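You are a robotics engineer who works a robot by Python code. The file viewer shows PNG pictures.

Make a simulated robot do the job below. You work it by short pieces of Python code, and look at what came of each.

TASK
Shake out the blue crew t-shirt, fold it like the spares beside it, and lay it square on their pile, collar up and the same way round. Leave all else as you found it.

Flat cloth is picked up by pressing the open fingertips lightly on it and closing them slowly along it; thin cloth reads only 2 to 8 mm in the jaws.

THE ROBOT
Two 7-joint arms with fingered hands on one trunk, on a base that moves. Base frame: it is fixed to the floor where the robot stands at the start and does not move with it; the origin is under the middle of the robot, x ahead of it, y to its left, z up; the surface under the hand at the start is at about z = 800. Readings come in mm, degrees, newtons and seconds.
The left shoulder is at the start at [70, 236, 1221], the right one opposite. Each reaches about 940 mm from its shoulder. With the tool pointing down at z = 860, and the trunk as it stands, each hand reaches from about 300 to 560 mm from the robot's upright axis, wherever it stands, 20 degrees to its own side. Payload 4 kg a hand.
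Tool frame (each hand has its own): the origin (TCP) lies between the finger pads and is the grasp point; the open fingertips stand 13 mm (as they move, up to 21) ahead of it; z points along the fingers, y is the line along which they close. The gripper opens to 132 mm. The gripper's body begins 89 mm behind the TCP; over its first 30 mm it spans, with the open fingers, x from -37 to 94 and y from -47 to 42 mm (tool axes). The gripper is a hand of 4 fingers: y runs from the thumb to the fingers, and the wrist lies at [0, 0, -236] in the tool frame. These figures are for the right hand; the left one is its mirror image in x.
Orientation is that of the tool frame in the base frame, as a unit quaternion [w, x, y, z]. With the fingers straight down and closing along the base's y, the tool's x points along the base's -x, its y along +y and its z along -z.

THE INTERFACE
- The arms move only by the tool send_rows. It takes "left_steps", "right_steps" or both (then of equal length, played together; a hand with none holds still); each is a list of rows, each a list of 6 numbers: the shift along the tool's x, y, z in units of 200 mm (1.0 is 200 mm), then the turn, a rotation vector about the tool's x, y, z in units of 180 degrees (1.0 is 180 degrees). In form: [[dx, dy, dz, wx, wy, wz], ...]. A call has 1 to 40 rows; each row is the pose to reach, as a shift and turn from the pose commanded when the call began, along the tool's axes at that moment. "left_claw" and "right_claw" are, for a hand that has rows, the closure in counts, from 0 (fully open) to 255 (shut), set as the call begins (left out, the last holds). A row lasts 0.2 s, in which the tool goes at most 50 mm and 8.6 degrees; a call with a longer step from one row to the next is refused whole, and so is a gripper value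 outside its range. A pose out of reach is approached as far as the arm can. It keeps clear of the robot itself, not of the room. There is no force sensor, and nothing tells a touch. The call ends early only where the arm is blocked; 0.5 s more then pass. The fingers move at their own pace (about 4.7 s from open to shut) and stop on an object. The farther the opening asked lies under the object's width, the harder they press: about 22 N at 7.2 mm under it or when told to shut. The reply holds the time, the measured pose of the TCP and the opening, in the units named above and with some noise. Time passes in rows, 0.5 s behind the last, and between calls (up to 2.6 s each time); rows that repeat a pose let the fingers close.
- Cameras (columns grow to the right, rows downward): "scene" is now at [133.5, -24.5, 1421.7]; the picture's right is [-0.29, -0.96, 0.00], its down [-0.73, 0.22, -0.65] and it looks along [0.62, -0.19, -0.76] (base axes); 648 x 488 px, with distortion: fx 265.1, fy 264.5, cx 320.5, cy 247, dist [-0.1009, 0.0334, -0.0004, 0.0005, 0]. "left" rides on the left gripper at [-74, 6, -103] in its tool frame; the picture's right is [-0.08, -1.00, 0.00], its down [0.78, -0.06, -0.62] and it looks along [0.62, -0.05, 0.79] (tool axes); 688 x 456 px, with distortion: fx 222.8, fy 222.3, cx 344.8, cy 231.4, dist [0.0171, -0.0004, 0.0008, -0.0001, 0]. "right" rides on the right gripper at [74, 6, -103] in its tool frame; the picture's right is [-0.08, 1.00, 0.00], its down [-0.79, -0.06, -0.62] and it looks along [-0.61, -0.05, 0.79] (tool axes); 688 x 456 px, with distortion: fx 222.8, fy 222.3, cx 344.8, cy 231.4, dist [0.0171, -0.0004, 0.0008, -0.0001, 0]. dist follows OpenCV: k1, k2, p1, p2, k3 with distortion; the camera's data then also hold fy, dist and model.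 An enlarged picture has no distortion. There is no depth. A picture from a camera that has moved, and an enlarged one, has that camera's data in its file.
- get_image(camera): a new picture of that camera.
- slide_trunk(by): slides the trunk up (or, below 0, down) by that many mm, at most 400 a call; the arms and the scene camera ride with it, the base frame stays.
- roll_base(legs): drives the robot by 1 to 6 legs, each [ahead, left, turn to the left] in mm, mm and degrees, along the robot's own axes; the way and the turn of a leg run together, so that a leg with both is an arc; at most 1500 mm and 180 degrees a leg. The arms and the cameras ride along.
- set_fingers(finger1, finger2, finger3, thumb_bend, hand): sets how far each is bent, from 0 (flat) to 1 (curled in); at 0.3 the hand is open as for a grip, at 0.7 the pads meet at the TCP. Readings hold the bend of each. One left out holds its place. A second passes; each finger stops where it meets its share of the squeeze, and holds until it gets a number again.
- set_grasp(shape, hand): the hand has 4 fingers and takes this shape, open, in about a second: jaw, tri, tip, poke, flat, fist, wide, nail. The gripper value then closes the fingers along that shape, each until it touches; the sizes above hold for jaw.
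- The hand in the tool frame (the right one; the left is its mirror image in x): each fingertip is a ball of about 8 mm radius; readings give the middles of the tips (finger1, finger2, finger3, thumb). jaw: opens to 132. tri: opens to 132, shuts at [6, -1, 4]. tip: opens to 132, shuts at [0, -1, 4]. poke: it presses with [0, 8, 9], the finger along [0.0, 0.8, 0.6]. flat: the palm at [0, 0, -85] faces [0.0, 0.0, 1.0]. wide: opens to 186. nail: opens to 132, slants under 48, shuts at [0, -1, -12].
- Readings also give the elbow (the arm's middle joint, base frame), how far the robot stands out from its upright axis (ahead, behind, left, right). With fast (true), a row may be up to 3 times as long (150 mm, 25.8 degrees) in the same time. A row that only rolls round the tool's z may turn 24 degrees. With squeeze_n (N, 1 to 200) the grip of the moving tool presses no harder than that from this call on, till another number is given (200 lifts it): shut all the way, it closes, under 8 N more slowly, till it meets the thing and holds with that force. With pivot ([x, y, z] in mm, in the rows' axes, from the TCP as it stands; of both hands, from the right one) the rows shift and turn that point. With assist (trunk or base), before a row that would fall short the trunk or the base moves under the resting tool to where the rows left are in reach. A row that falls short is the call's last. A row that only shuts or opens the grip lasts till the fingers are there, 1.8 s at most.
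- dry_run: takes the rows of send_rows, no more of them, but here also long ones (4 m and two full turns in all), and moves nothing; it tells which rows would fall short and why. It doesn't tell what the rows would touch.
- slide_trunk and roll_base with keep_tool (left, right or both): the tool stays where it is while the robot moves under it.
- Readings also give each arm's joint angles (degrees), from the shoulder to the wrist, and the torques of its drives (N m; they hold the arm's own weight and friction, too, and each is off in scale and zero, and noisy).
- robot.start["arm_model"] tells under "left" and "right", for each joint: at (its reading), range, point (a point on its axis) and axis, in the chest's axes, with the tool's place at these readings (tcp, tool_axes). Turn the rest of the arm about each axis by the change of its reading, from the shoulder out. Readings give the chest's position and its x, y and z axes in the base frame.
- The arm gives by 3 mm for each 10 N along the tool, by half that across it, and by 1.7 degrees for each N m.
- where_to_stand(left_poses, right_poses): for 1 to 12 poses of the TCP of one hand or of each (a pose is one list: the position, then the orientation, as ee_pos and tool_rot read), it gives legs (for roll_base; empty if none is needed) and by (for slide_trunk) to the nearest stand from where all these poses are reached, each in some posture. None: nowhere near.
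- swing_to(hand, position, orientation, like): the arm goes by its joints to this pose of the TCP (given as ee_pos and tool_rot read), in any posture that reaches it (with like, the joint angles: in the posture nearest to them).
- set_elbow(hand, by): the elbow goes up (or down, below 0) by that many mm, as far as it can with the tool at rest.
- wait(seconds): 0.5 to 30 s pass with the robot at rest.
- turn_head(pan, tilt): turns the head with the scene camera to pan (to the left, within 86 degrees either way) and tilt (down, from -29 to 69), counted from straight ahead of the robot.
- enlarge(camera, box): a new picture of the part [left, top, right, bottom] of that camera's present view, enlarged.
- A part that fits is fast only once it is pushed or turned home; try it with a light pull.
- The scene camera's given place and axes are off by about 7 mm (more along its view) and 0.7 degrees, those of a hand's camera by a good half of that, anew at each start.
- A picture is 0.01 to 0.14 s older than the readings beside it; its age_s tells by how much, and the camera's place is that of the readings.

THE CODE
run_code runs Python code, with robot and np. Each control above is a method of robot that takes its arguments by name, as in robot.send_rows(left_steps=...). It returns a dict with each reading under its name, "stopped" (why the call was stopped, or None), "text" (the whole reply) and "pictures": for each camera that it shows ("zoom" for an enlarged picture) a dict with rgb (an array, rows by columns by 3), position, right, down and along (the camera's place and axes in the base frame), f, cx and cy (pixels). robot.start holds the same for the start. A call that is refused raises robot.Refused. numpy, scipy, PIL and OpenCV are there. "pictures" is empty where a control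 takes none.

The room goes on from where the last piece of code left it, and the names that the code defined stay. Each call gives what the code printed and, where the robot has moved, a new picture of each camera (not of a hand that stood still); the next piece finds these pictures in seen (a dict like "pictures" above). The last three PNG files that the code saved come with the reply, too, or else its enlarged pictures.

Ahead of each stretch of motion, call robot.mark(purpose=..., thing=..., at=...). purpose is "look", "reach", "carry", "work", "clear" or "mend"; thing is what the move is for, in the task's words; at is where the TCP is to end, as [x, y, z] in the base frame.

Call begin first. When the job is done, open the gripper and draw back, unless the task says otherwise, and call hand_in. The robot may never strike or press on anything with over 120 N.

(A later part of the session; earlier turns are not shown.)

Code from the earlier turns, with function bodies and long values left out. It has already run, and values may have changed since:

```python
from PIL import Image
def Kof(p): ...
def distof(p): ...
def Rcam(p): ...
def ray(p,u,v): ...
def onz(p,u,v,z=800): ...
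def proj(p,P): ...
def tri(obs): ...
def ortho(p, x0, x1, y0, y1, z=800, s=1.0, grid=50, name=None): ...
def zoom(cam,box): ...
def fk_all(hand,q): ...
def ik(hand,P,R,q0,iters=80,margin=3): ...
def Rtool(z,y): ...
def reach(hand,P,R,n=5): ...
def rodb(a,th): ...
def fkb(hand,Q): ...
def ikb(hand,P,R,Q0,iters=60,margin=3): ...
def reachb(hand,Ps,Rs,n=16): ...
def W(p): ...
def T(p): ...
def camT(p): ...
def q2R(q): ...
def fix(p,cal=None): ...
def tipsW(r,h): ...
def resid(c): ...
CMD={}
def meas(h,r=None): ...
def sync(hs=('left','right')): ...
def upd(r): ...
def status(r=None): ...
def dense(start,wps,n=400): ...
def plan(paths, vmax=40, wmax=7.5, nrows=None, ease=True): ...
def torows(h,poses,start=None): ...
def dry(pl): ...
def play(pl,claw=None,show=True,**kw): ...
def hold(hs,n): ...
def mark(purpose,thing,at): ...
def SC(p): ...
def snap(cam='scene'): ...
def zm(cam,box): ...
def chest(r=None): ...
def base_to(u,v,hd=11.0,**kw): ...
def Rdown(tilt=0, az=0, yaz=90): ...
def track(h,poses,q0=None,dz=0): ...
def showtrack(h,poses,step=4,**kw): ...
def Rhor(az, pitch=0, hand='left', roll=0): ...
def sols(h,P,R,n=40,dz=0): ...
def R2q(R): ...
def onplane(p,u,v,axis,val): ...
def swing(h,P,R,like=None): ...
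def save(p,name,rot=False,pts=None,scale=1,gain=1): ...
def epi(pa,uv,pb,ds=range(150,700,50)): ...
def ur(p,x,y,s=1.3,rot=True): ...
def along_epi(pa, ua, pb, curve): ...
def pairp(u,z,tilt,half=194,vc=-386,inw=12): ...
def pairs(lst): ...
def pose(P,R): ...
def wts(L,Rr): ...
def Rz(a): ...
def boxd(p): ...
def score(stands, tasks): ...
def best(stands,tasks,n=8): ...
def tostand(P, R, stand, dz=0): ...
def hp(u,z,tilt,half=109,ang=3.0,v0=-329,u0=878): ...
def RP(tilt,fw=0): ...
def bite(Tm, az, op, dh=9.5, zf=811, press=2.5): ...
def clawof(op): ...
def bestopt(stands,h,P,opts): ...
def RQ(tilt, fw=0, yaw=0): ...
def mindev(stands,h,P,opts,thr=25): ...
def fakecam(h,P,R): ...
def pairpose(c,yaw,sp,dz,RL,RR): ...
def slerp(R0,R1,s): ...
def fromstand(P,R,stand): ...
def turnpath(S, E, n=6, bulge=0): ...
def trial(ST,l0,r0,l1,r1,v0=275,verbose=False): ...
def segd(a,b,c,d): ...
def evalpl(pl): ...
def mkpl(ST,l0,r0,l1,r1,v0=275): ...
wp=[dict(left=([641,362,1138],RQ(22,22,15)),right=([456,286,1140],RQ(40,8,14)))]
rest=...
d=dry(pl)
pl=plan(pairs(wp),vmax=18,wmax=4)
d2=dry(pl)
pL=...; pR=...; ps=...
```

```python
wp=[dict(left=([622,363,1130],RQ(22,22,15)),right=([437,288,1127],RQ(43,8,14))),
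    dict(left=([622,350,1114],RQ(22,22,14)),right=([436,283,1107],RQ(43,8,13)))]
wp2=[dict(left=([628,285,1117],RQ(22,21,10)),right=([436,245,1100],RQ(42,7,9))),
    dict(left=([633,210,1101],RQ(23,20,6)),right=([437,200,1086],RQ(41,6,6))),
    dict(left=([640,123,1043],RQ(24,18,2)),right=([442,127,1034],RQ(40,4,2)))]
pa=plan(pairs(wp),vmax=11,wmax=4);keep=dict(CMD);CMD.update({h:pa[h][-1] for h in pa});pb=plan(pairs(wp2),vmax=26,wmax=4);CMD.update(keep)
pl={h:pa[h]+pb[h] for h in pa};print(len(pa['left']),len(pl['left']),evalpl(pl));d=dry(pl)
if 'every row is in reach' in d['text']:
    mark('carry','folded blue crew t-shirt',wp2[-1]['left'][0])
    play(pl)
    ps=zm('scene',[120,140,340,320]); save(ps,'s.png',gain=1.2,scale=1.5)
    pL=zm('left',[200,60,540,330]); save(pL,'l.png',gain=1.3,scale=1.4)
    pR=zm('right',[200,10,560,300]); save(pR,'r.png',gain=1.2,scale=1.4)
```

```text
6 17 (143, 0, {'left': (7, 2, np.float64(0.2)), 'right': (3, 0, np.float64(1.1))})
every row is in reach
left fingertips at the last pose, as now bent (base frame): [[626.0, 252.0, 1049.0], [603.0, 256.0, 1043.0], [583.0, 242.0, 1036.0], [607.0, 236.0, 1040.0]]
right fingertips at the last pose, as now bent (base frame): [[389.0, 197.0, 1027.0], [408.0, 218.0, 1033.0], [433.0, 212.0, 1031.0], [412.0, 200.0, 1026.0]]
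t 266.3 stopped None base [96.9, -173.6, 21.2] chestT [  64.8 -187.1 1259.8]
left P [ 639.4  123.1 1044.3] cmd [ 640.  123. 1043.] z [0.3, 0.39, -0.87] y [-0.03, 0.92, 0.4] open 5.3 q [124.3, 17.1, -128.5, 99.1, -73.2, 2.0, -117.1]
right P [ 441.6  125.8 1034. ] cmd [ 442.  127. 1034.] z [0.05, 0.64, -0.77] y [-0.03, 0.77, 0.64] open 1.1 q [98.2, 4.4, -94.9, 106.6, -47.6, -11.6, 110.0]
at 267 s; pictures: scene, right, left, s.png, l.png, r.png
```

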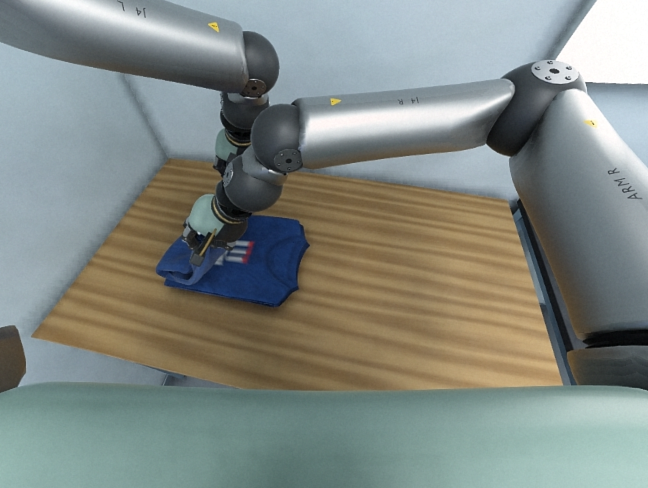

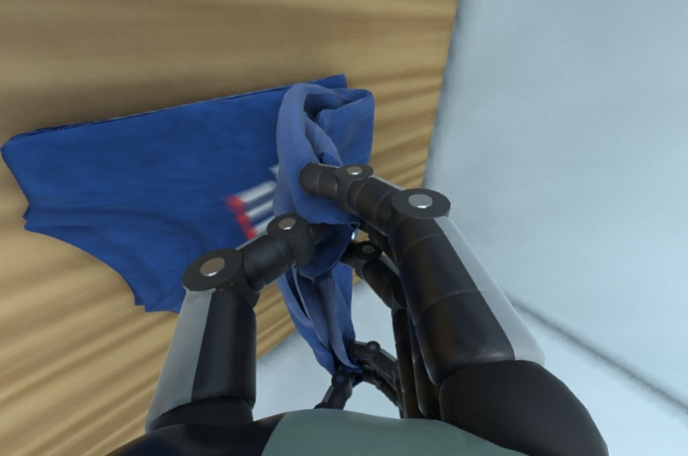

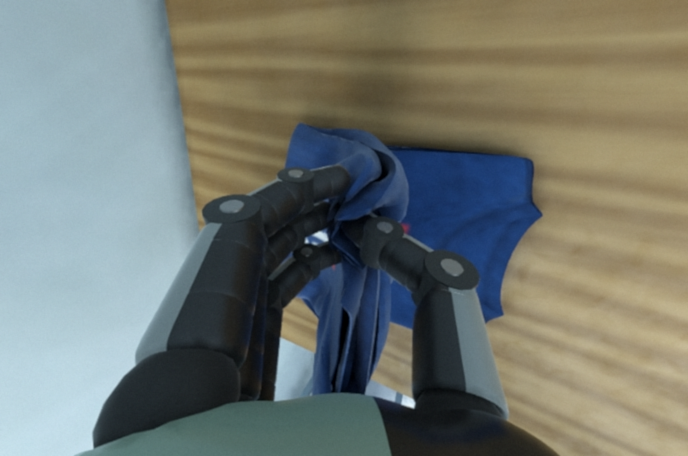

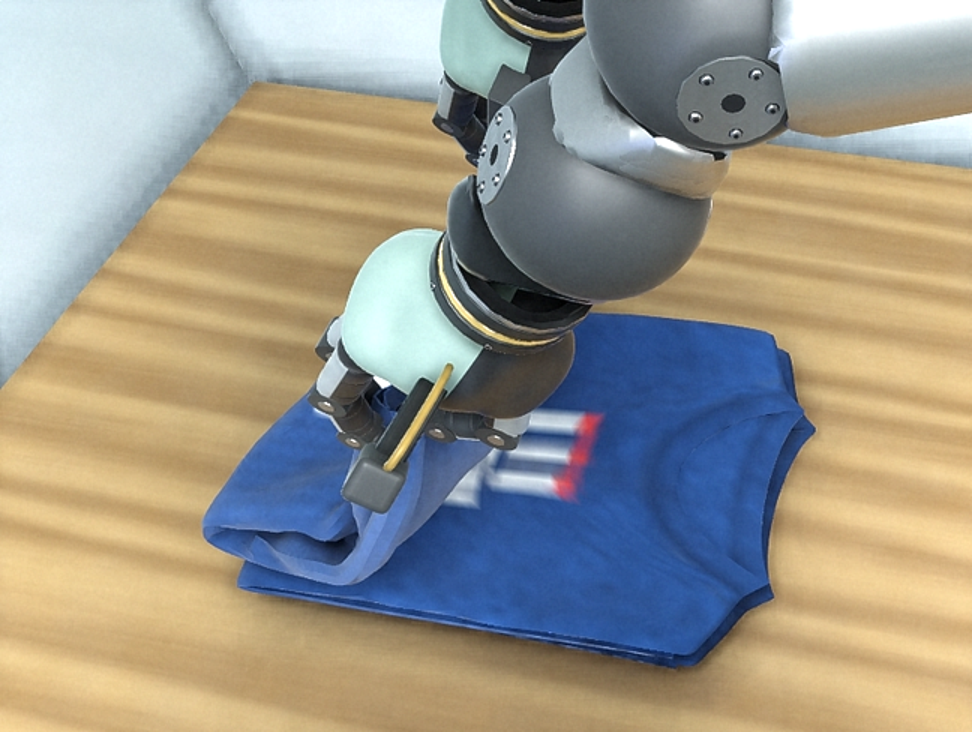

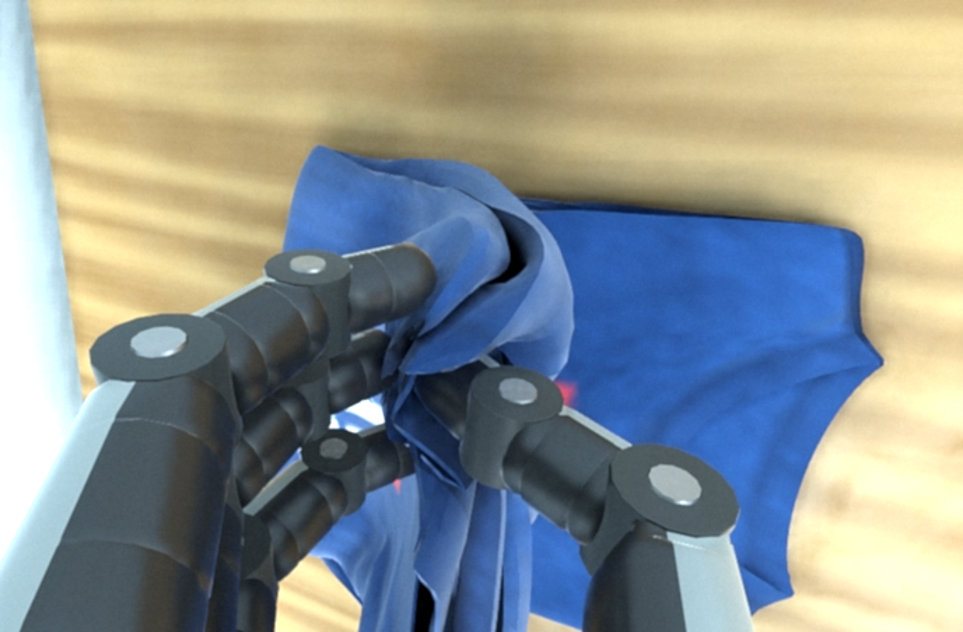

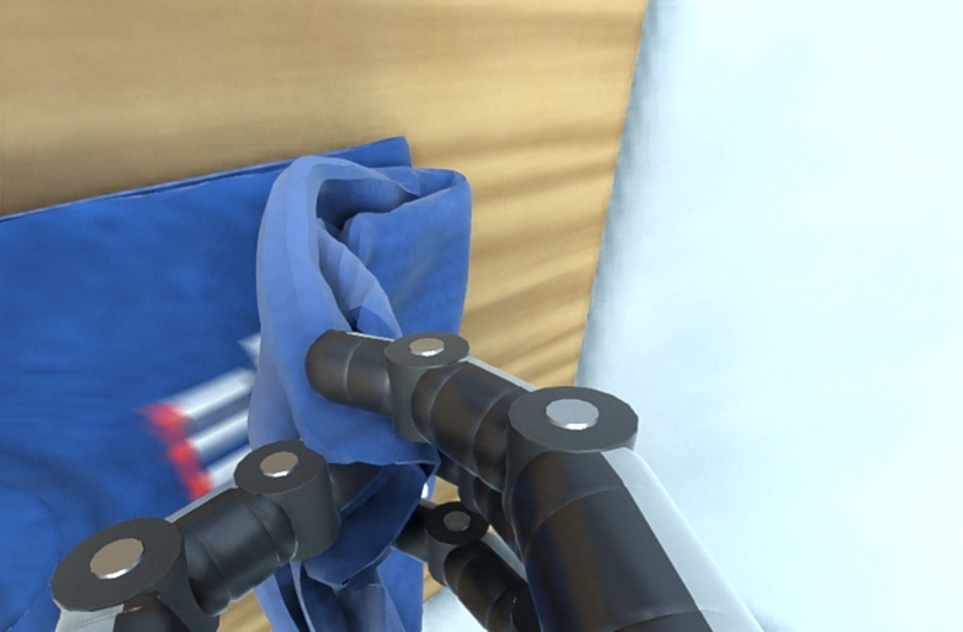

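```python
print('near',tri([(ps,204/1.5,525/1.5),(pR,466/1.4,178/1.4)]))
print('pile near fold',tri([(ps,238/1.5,585/1.5),(pR,404/1.4,138/1.4)]),onz(ps,238/1.5,585/1.5,812),onz(pR,404/1.4,138/1.4,812))
print('far',[onz(pL,318/1.4,147/1.4,z).round() for z in (815,825,835)])
print('pile far edge',onz(pL,545/1.4,210/1.4,822),onz(pL,860/1.4,233/1.4,822))
a=ortho(pL,380,760,-100,400,z=828,s=1.6);b=ortho(pR,380,760,-100,400,z=828,s=1.6)
Image.fromarray(np.vstack([a,b])).save('o.png')
```

```text
near (array([412.5, 275.6, 909.3]), array([2.7, 2.7]))
pile near fold (array([395. , 265.7, 870.3]), array([0.4, 0.4])) [415.9 308.9 812. ] [402.6 313.5 812. ]
far [array([709., 305., 815.]), array([708., 299., 825.]), array([707., 292., 835.])]
pile far edge [684.  141.4 822. ] [689.1 -15.1 822. ]
at 267 s; pictures: o.png
```

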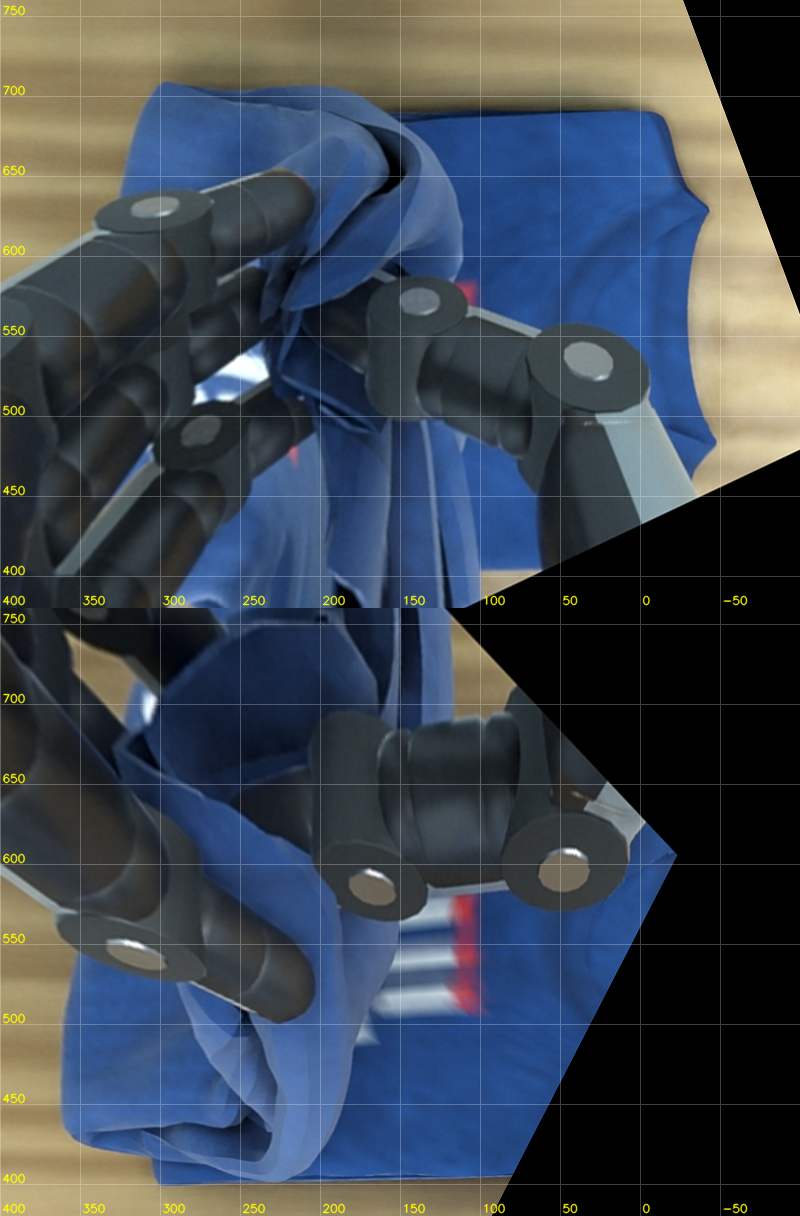

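```python
wp=[dict(left=([620,140,1078],RQ(24,18,6)),right=([424,106,1060],RQ(40,4,6)))]
pl=plan(pairs(wp),vmax=12,wmax=4);print(len(pl['left']),evalpl(pl));d=dry(pl)
def look3(sb=[120,140,340,320]):
    global ps,pL,pR
    ps=zm('scene',sb); save(ps,'s.png',gain=1.2,scale=1.5)
    pL=snap('left');pR=snap('right')
    a=ortho(pL,380,760,-100,400,z=832,s=1.6);b=ortho(pR,380,760,-100,400,z=832,s=1.6);c=ortho(ps,380,760,-100,400,z=832,s=1.6)
    Image.fromarray(np.vstack([a,b])).save('o.png');Image.fromarray(c).save('o2.png')
if 'every row is in reach' in d['text']:
    mark('carry','folded blue crew t-shirt',wp[-1]['left'][0])
    play(pl);look3()
```

```text
6 (148, 0, {'left': (7, 5, np.float64(0.1)), 'right': (28, 0, np.float64(0.1))})
every row is in reach
left fingertips at the last pose, as now bent (base frame): [[603.0, 266.0, 1084.0], [580.0, 269.0, 1078.0], [560.0, 254.0, 1071.0], [584.0, 249.0, 1075.0]]
right fingertips at the last pose, as now bent (base frame): [[376.0, 171.0, 1052.0], [394.0, 194.0, 1059.0], [419.0, 189.0, 1057.0], [399.0, 176.0, 1052.0]]
t 268.3 stopped None base [96.9, -173.6, 21.2] chestT [  64.6 -187.5 1258.9]
left P [ 619.6  139.2 1078.9] cmd [ 620.  140. 1078.] z [0.26, 0.41, -0.87] y [-0.1, 0.91, 0.4] open 5.3 q [130.9, 17.7, -131.3, 101.9, -73.5, 7.7, -114.3]
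right P [ 424.1  105.  1060.5] cmd [ 424.  106. 1060.] z [0.01, 0.64, -0.77] y [-0.08, 0.76, 0.64] open 1.1 q [100.6, 7.6, -92.0, 111.7, -49.5, -8.3, 110.3]
at 269 s; pictures: scene, right, left, s.png, o.png, o2.png
```

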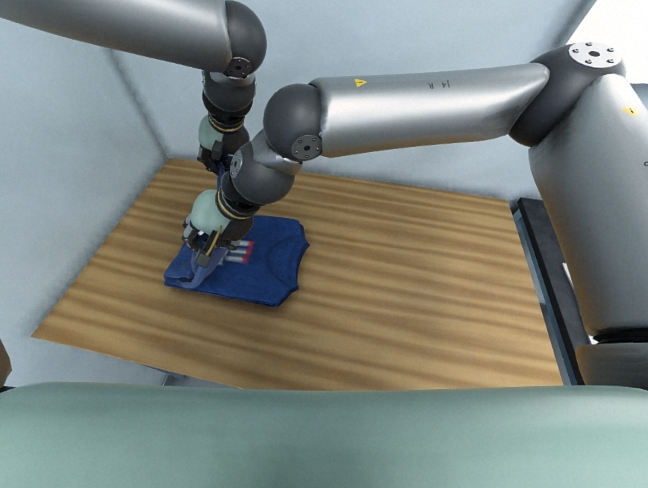

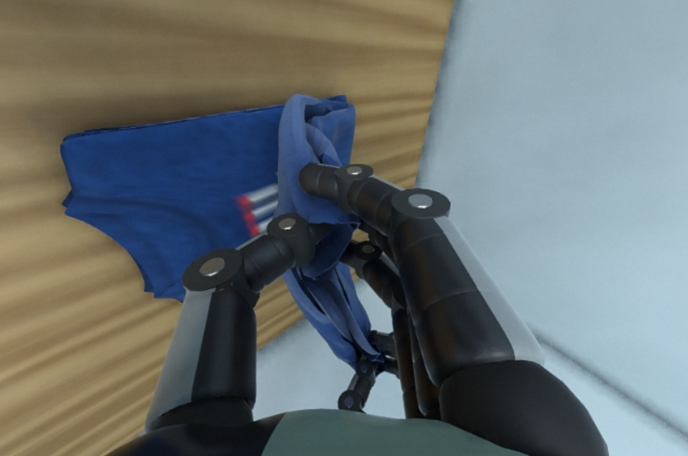

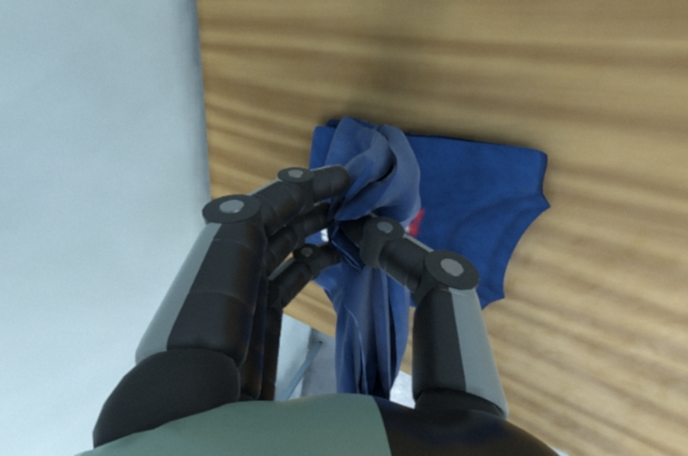

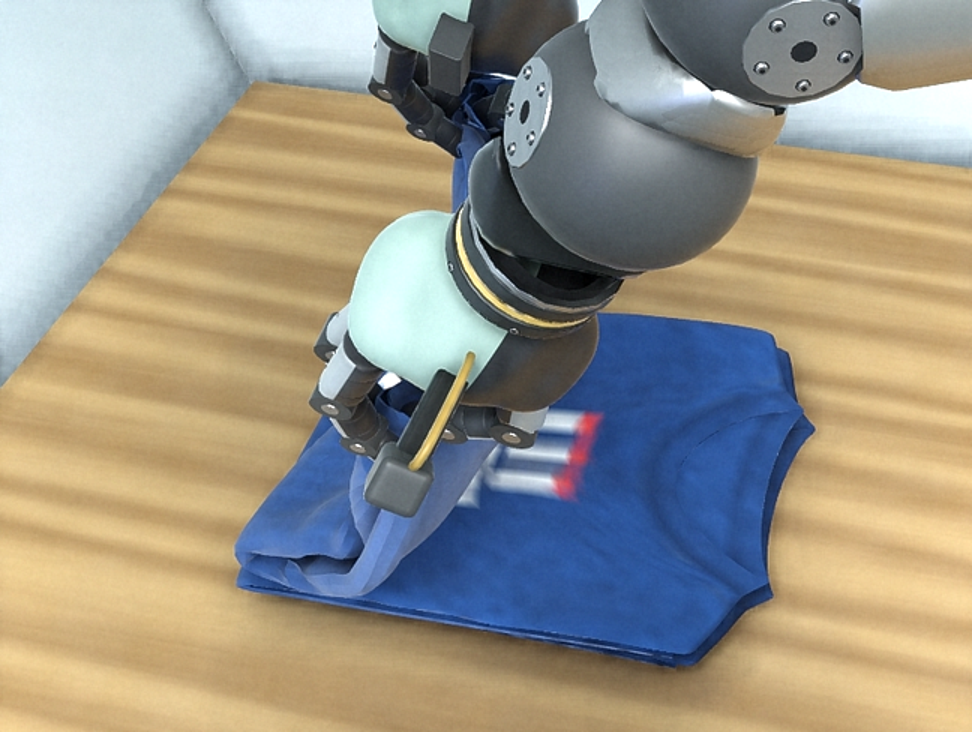

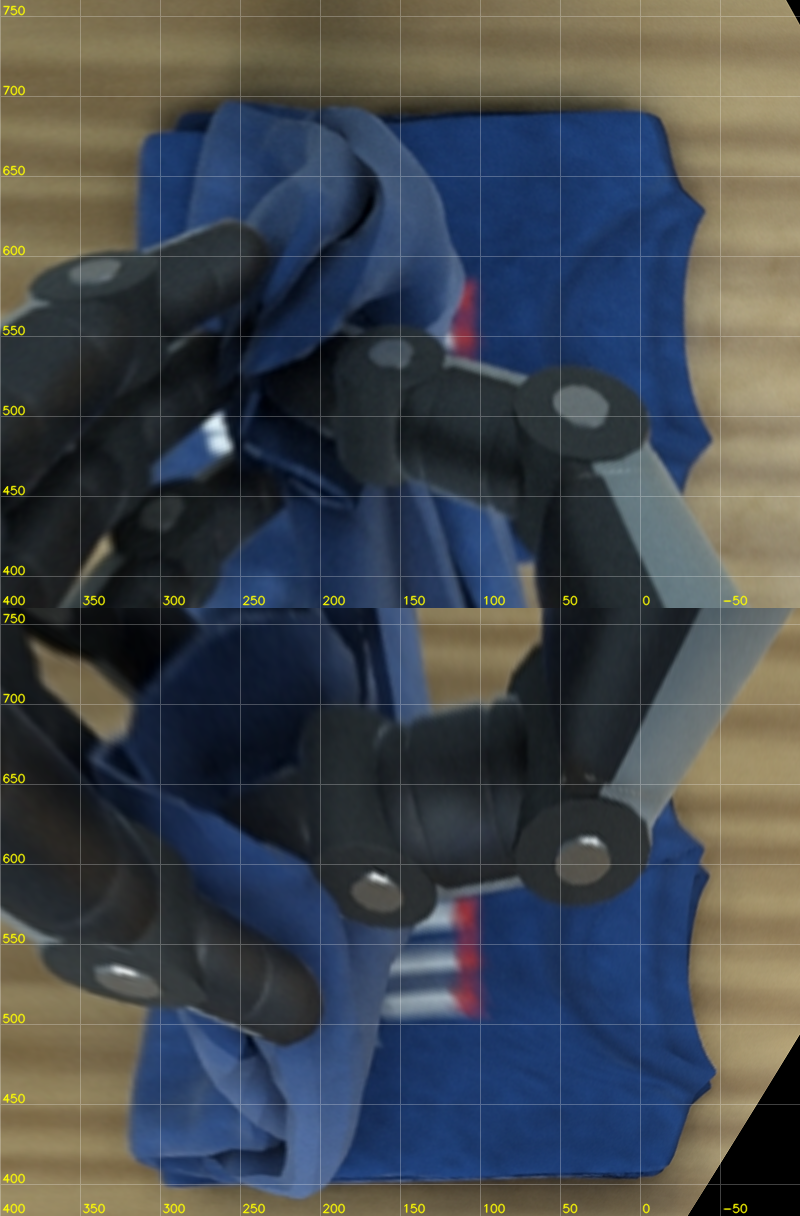

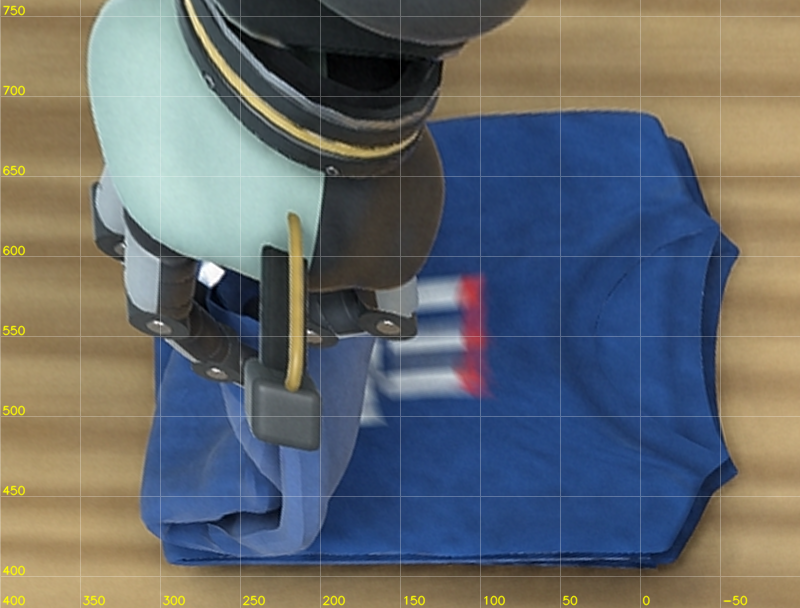

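```python
def chain(segs):
    keep=dict(CMD);out=None
    for wp,kw in segs:
        p=plan(pairs(wp),**kw);out=p if out is None else {h:out[h]+p[h] for h in p};CMD.update({h:p[h][-1] for h in p})
    CMD.update(keep);return out
w1=[dict(left=([623,240,1124],RQ(23,20,10)),right=([434,185,1120],RQ(41,6,10))),
    dict(left=([628,366,1132],RQ(22,22,15)),right=([445,284,1146],RQ(43,8,14)))]
w2=[dict(left=([628,362,1108],RQ(22,22,15)),right=([445,280,1122],RQ(43,8,14)))]
w3=[dict(left=([632,290,1103],RQ(22,21,12)),right=([441,225,1112],RQ(42,7,11))),
    dict(left=([636,225,1084],RQ(23,20,9)),right=([441,170,1094],RQ(41,6,9))),
    dict(left=([640,150,1038],RQ(24,18,6)),right=([444,112,1054],RQ(40,4,6)))]
pl=chain([(w1,dict(vmax=30,wmax=4)),(w2,dict(vmax=6,wmax=4,ease=False)),(w3,dict(vmax=26,wmax=4))])
print(len(pl['left']),evalpl(pl),max(np.linalg.norm(a[0]-b[0]) for a,b in zip(pl['left'],pl['right'])));d=dry(pl)
if 'every row is in reach' in d['text']:
    mark('mend','folded blue crew t-shirt',w3[-1]['left'][0])
    play(pl);look3()
```

```text
26 (146, 9, {'left': (3, 9, np.float64(0.2)), 'right': (5, 9, np.float64(0.2))}) 202.83995051562866
every row is in reach
left fingertips at the last pose, as now bent (base frame): [[620.0, 280.0, 1044.0], [597.0, 282.0, 1038.0], [578.0, 267.0, 1031.0], [602.0, 263.0, 1035.0]]
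right fingertips at the last pose, as now bent (base frame): [[395.0, 181.0, 1046.0], [412.0, 204.0, 1053.0], [437.0, 199.0, 1051.0], [417.0, 186.0, 1046.0]]
t 274.4 stopped None base [96.9, -173.6, 21.2] chestT [  64.9 -187.1 1259. ]
left P [ 639.3  149.6 1039.1] cmd [ 640.  150. 1038.] z [0.27, 0.41, -0.87] y [-0.1, 0.91, 0.4] open 5.3 q [124.2, 18.2, -130.9, 97.7, -72.7, 2.3, -115.9]
right P [ 443.6  110.7 1054. ] cmd [ 444.  112. 1054.] z [0.01, 0.65, -0.76] y [-0.08, 0.76, 0.64] open 1.1 q [100.0, 7.9, -93.5, 108.3, -47.4, -6.7, 106.8]
at 275 s; pictures: scene, right, left, s.png, o.png, o2.png
```

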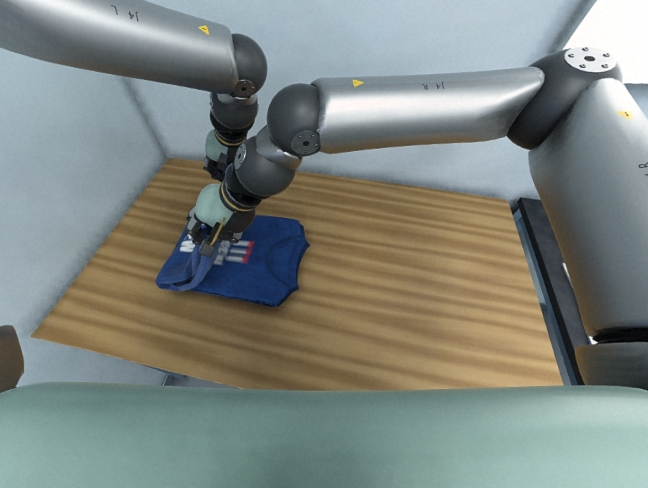

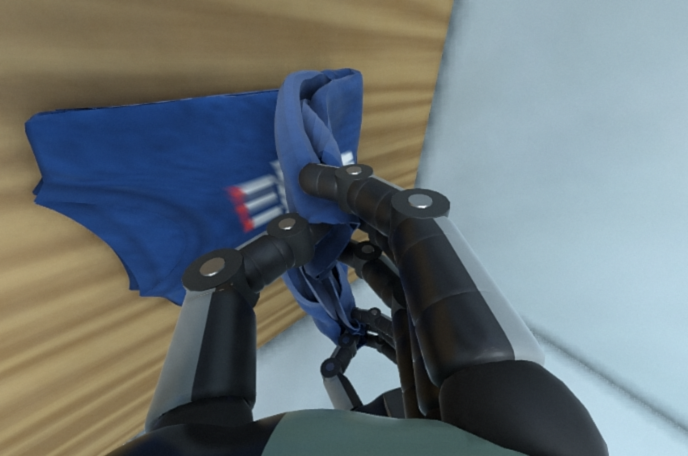

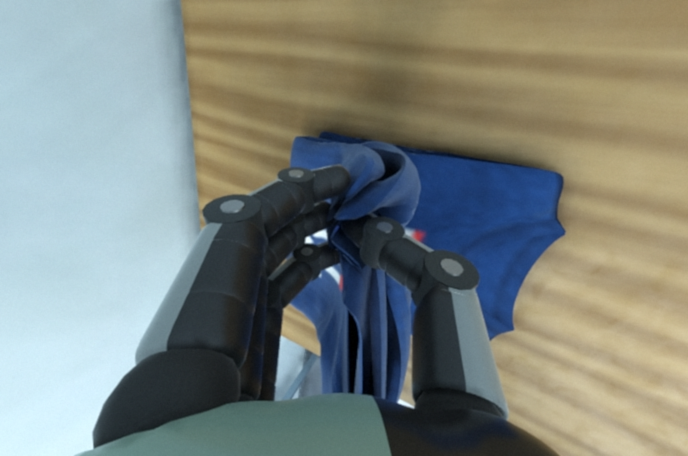

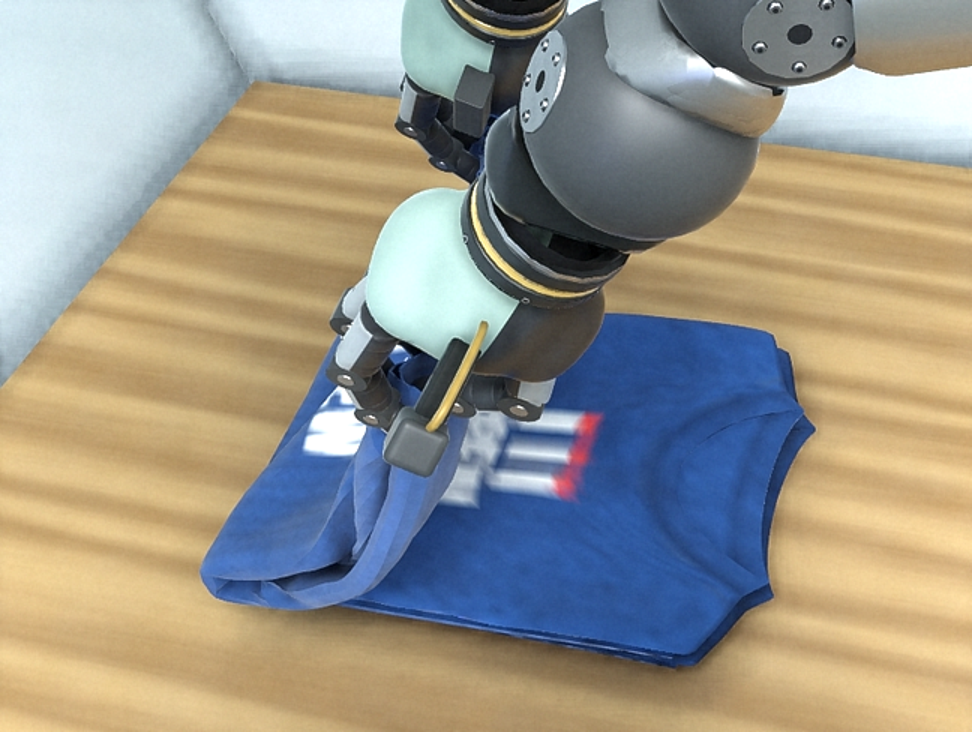

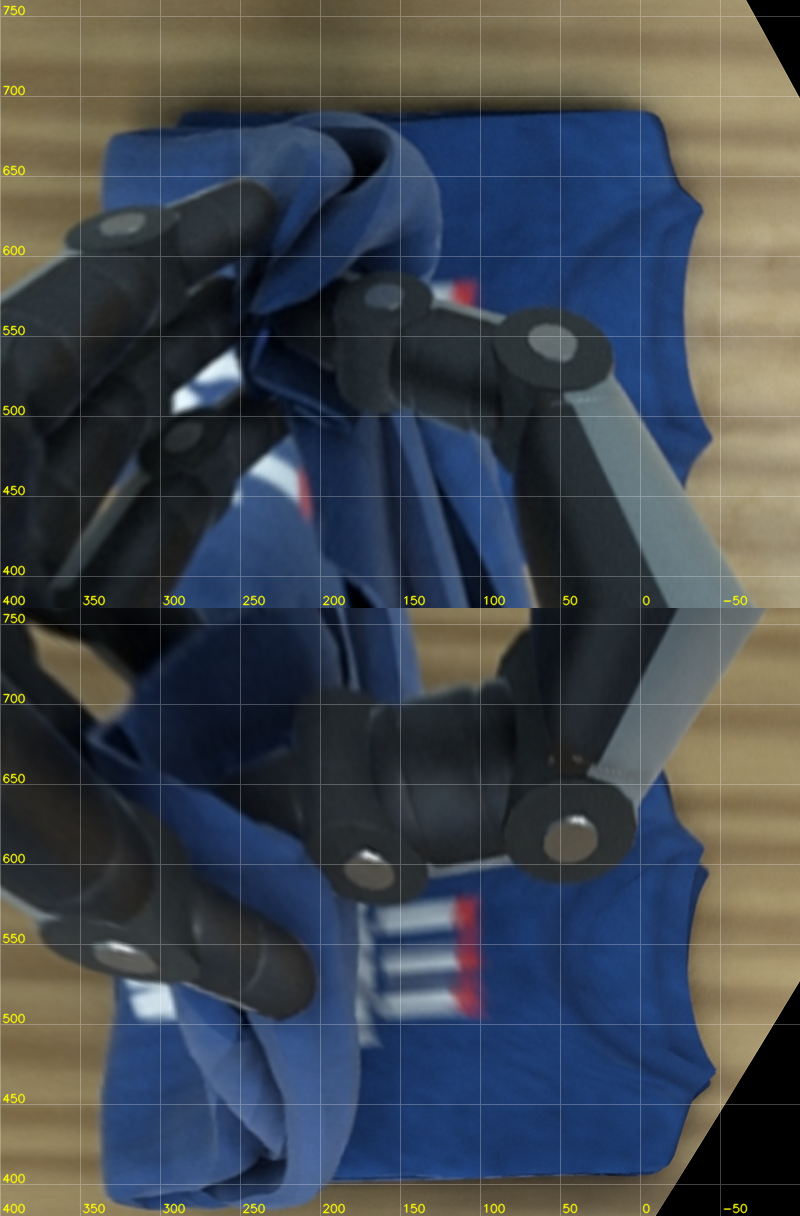

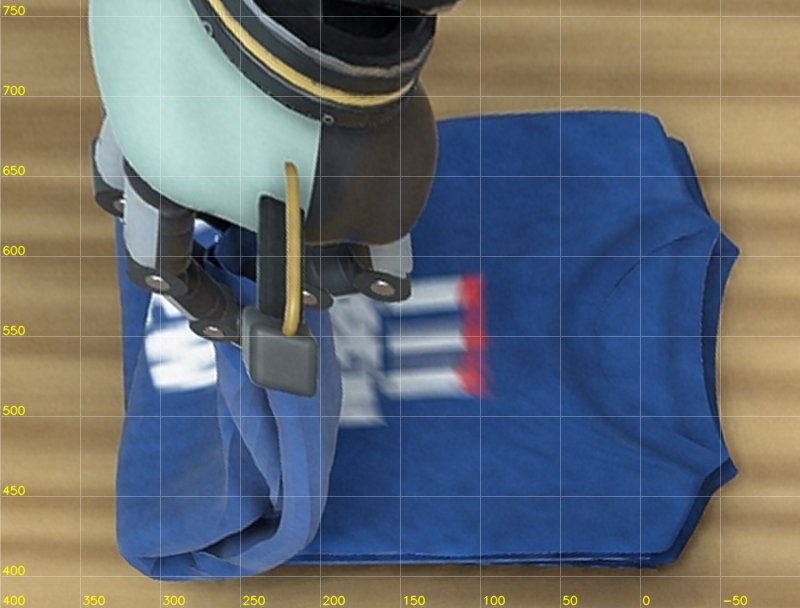

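```python
w1=[dict(left=([652,131,1038],RQ(24,18,5)),right=([456,93,1054],RQ(40,4,5)))]
w2=[dict(left=([651,78,975],RQ(24,16,4)),right=([454,42,987],RQ(40,3,4))),
    dict(left=([648,34,900],RQ(25,14,3)),right=([451,2,905],RQ(40,0,3)))]
pl=chain([(w1+w2,dict(vmax=22,wmax=4))])
print(len(pl['left']),evalpl(pl),max(np.linalg.norm(a[0]-b[0]) for a,b in zip(pl['left'],pl['right'])));d=dry(pl)
if 'every row is in reach' in d['text']:
    mark('carry','folded blue crew t-shirt',w2[-1]['left'][0])
    play(pl);look3([140,160,360,330])
```

```text
11 (149, 0, {'left': (11, 2, np.float64(0.1)), 'right': (27, 7, np.float64(0.1))}) 200.61934156289124
every row is in reach
left fingertips at the last pose, as now bent (base frame): [[651.0, 166.0, 904.0], [628.0, 170.0, 901.0], [608.0, 156.0, 894.0], [632.0, 150.0, 897.0]]
right fingertips at the last pose, as now bent (base frame): [[422.0, 75.0, 899.0], [440.0, 97.0, 904.0], [465.0, 92.0, 900.0], [445.0, 79.0, 897.0]]
t 277.8 stopped None base [96.9, -173.6, 21.2] chestT [  65.1 -188.6 1259.2]
left P [648.2  33.5 900.6] cmd [648.  34. 900.] z [0.22, 0.42, -0.88] y [-0.05, 0.91, 0.42] open 5.3 q [106.5, -1.3, -132.0, 82.9, -70.1, 0.8, -108.2]
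right P [450.8   1.3 905.5] cmd [451.   2. 905.] z [-0.03, 0.64, -0.77] y [-0.04, 0.77, 0.64] open 1.1 q [84.6, 24.8, -105.8, 116.6, -34.7, -14.9, 87.7]
at 278 s; pictures: scene, right, left, s.png, o.png, o2.png
```

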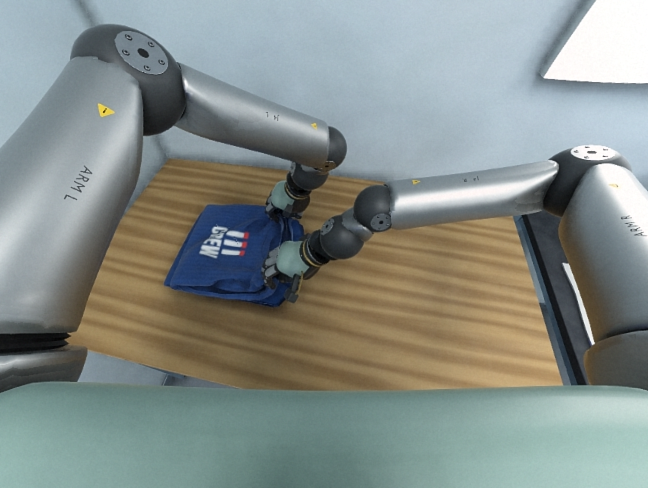

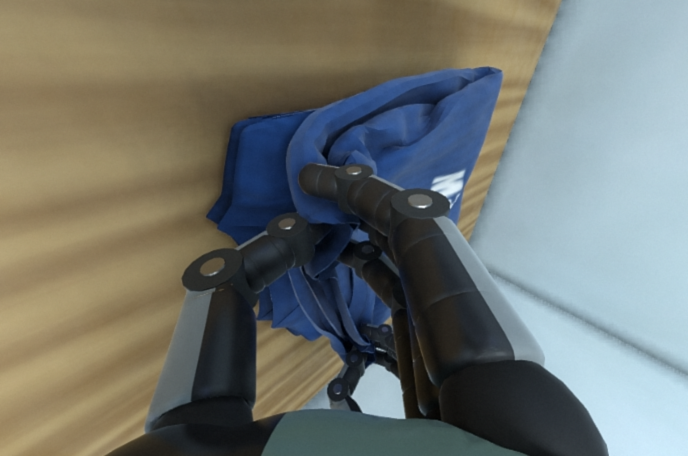

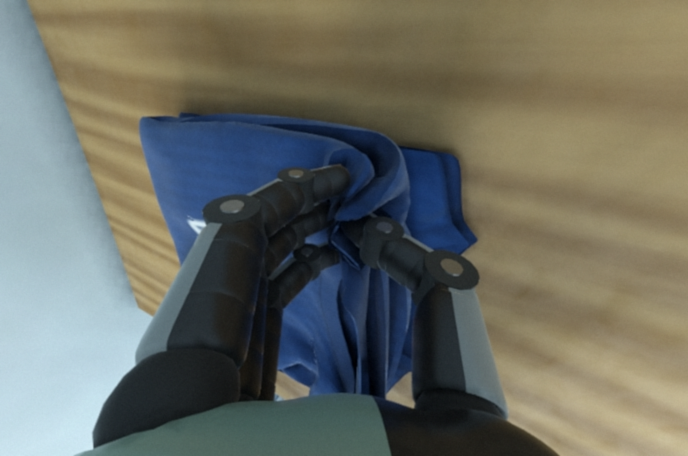

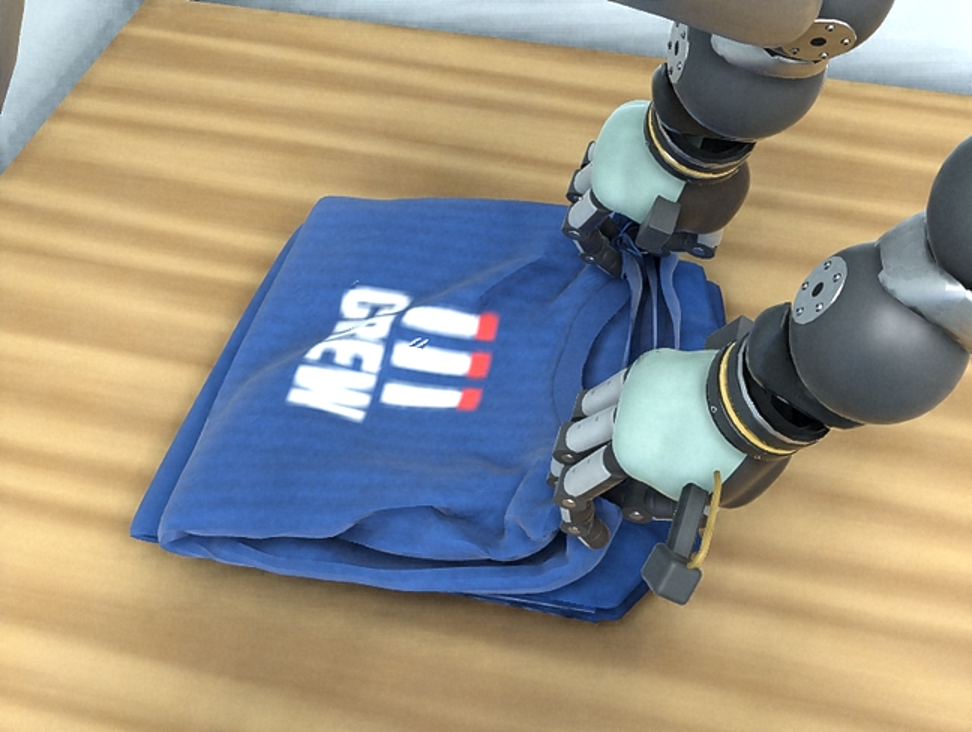

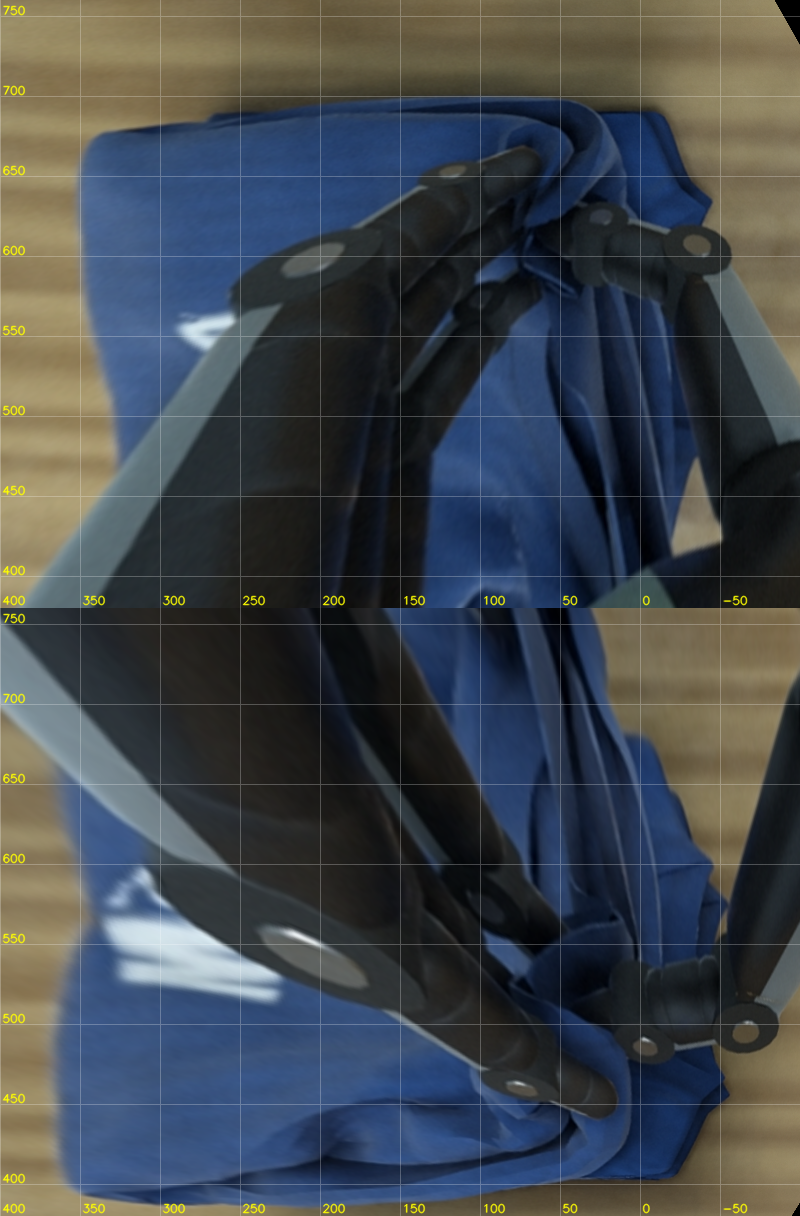

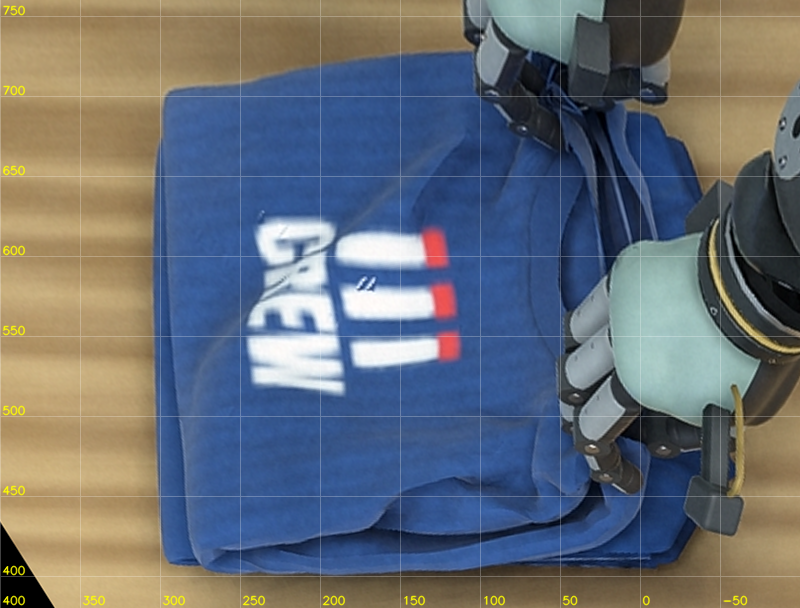

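```python
zL=zm('left',[110,80,270,190]);zR=zm('right',[390,30,540,130])
save(zL,'l.png',gain=1.5,scale=1.4);save(zR,'r.png',gain=1.5,scale=1.4)
zs=zm('scene',[150,195,300,310]);save(zs,'s.png',gain=1.2,scale=1.6)
print('near',tri([(ps,160/1.5,540/1.5),(pR,502,71)]),'far',tri([(ps,322/1.5,198/1.5),(pL,141,120)]))
```

```text
near (array([392. , 244.5, 872.8]), array([1.9, 1.9])) far (array([676.4, 273.2, 864.1]), array([2.1, 2.1]))
at 278 s; pictures: l.png, r.png, s.png
```

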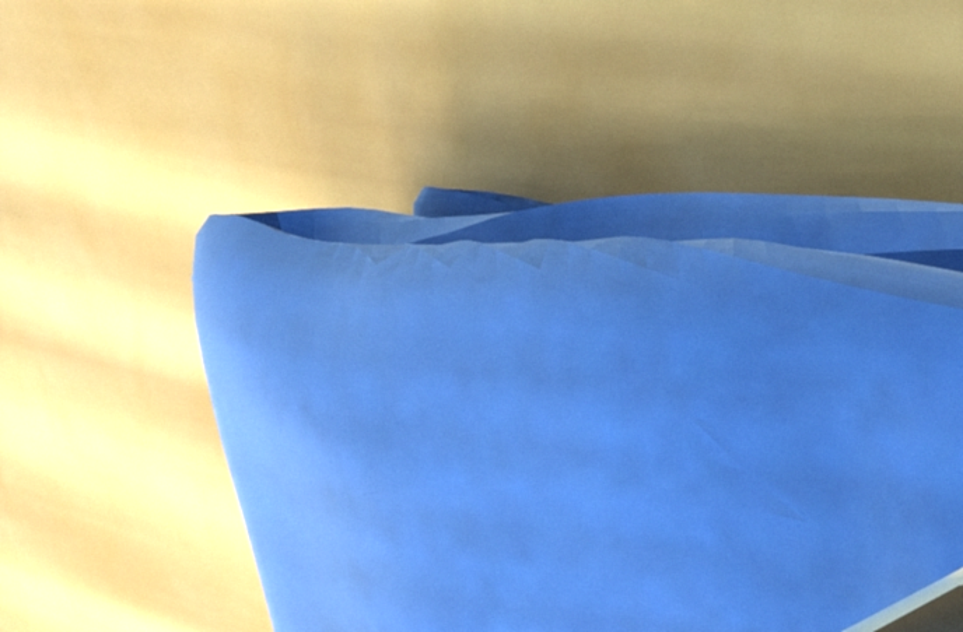

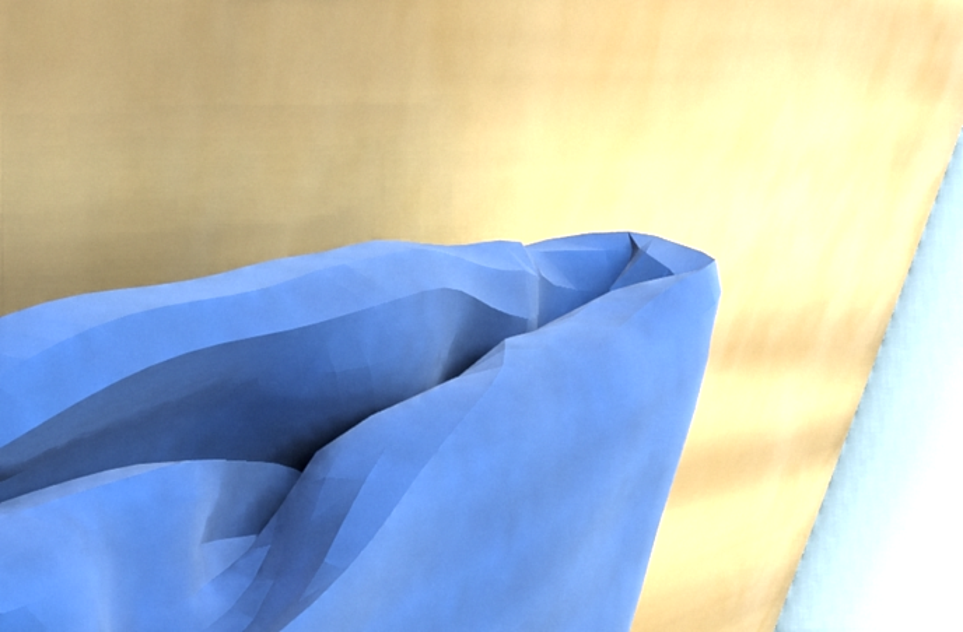

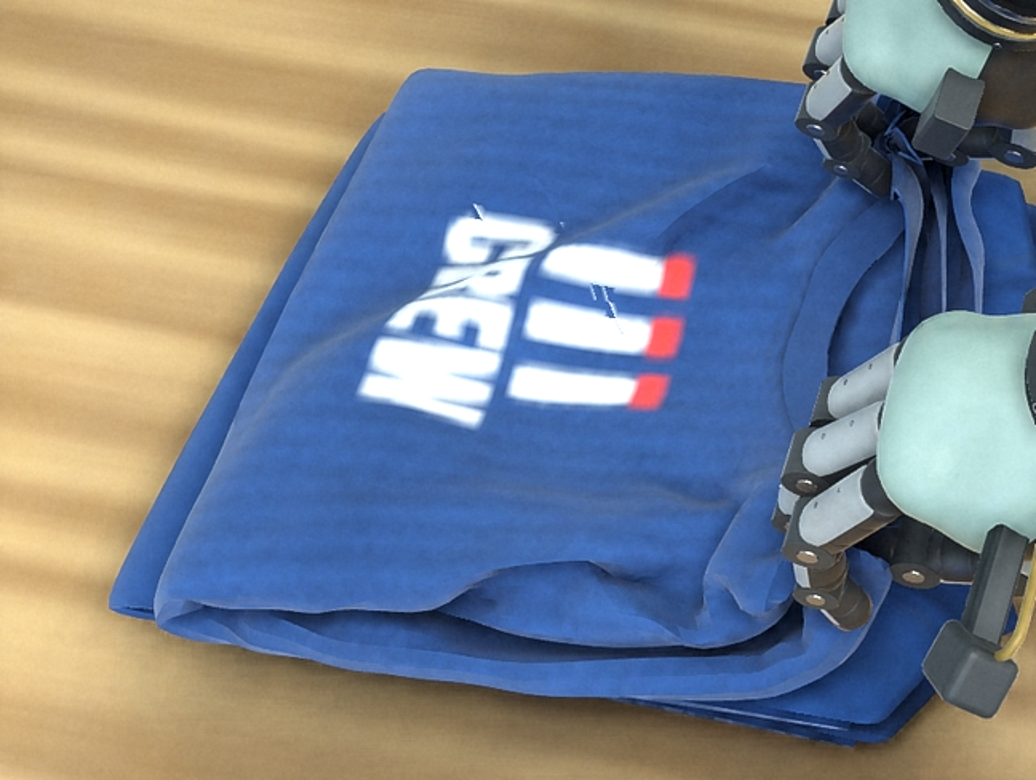

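```python
zR=zm('right',[260,50,520,290]);save(zR,'r.png',gain=1.4,scale=1.5)
zL=zm('left',[240,90,470,330]);save(zL,'l.png',gain=1.5,scale=1.5)
zs=zm('scene',[215,240,315,315]);save(zs,'s.png',gain=1.25,scale=1.6)
print(zR['position'],zL['position'],zs['position'])
```

```text
[379.8 -63.5 988. ] [ 697.2   -7.5 1011.1] [ 188.5 -163.4 1453.8]
at 278 s; pictures: r.png, l.png, s.png
```

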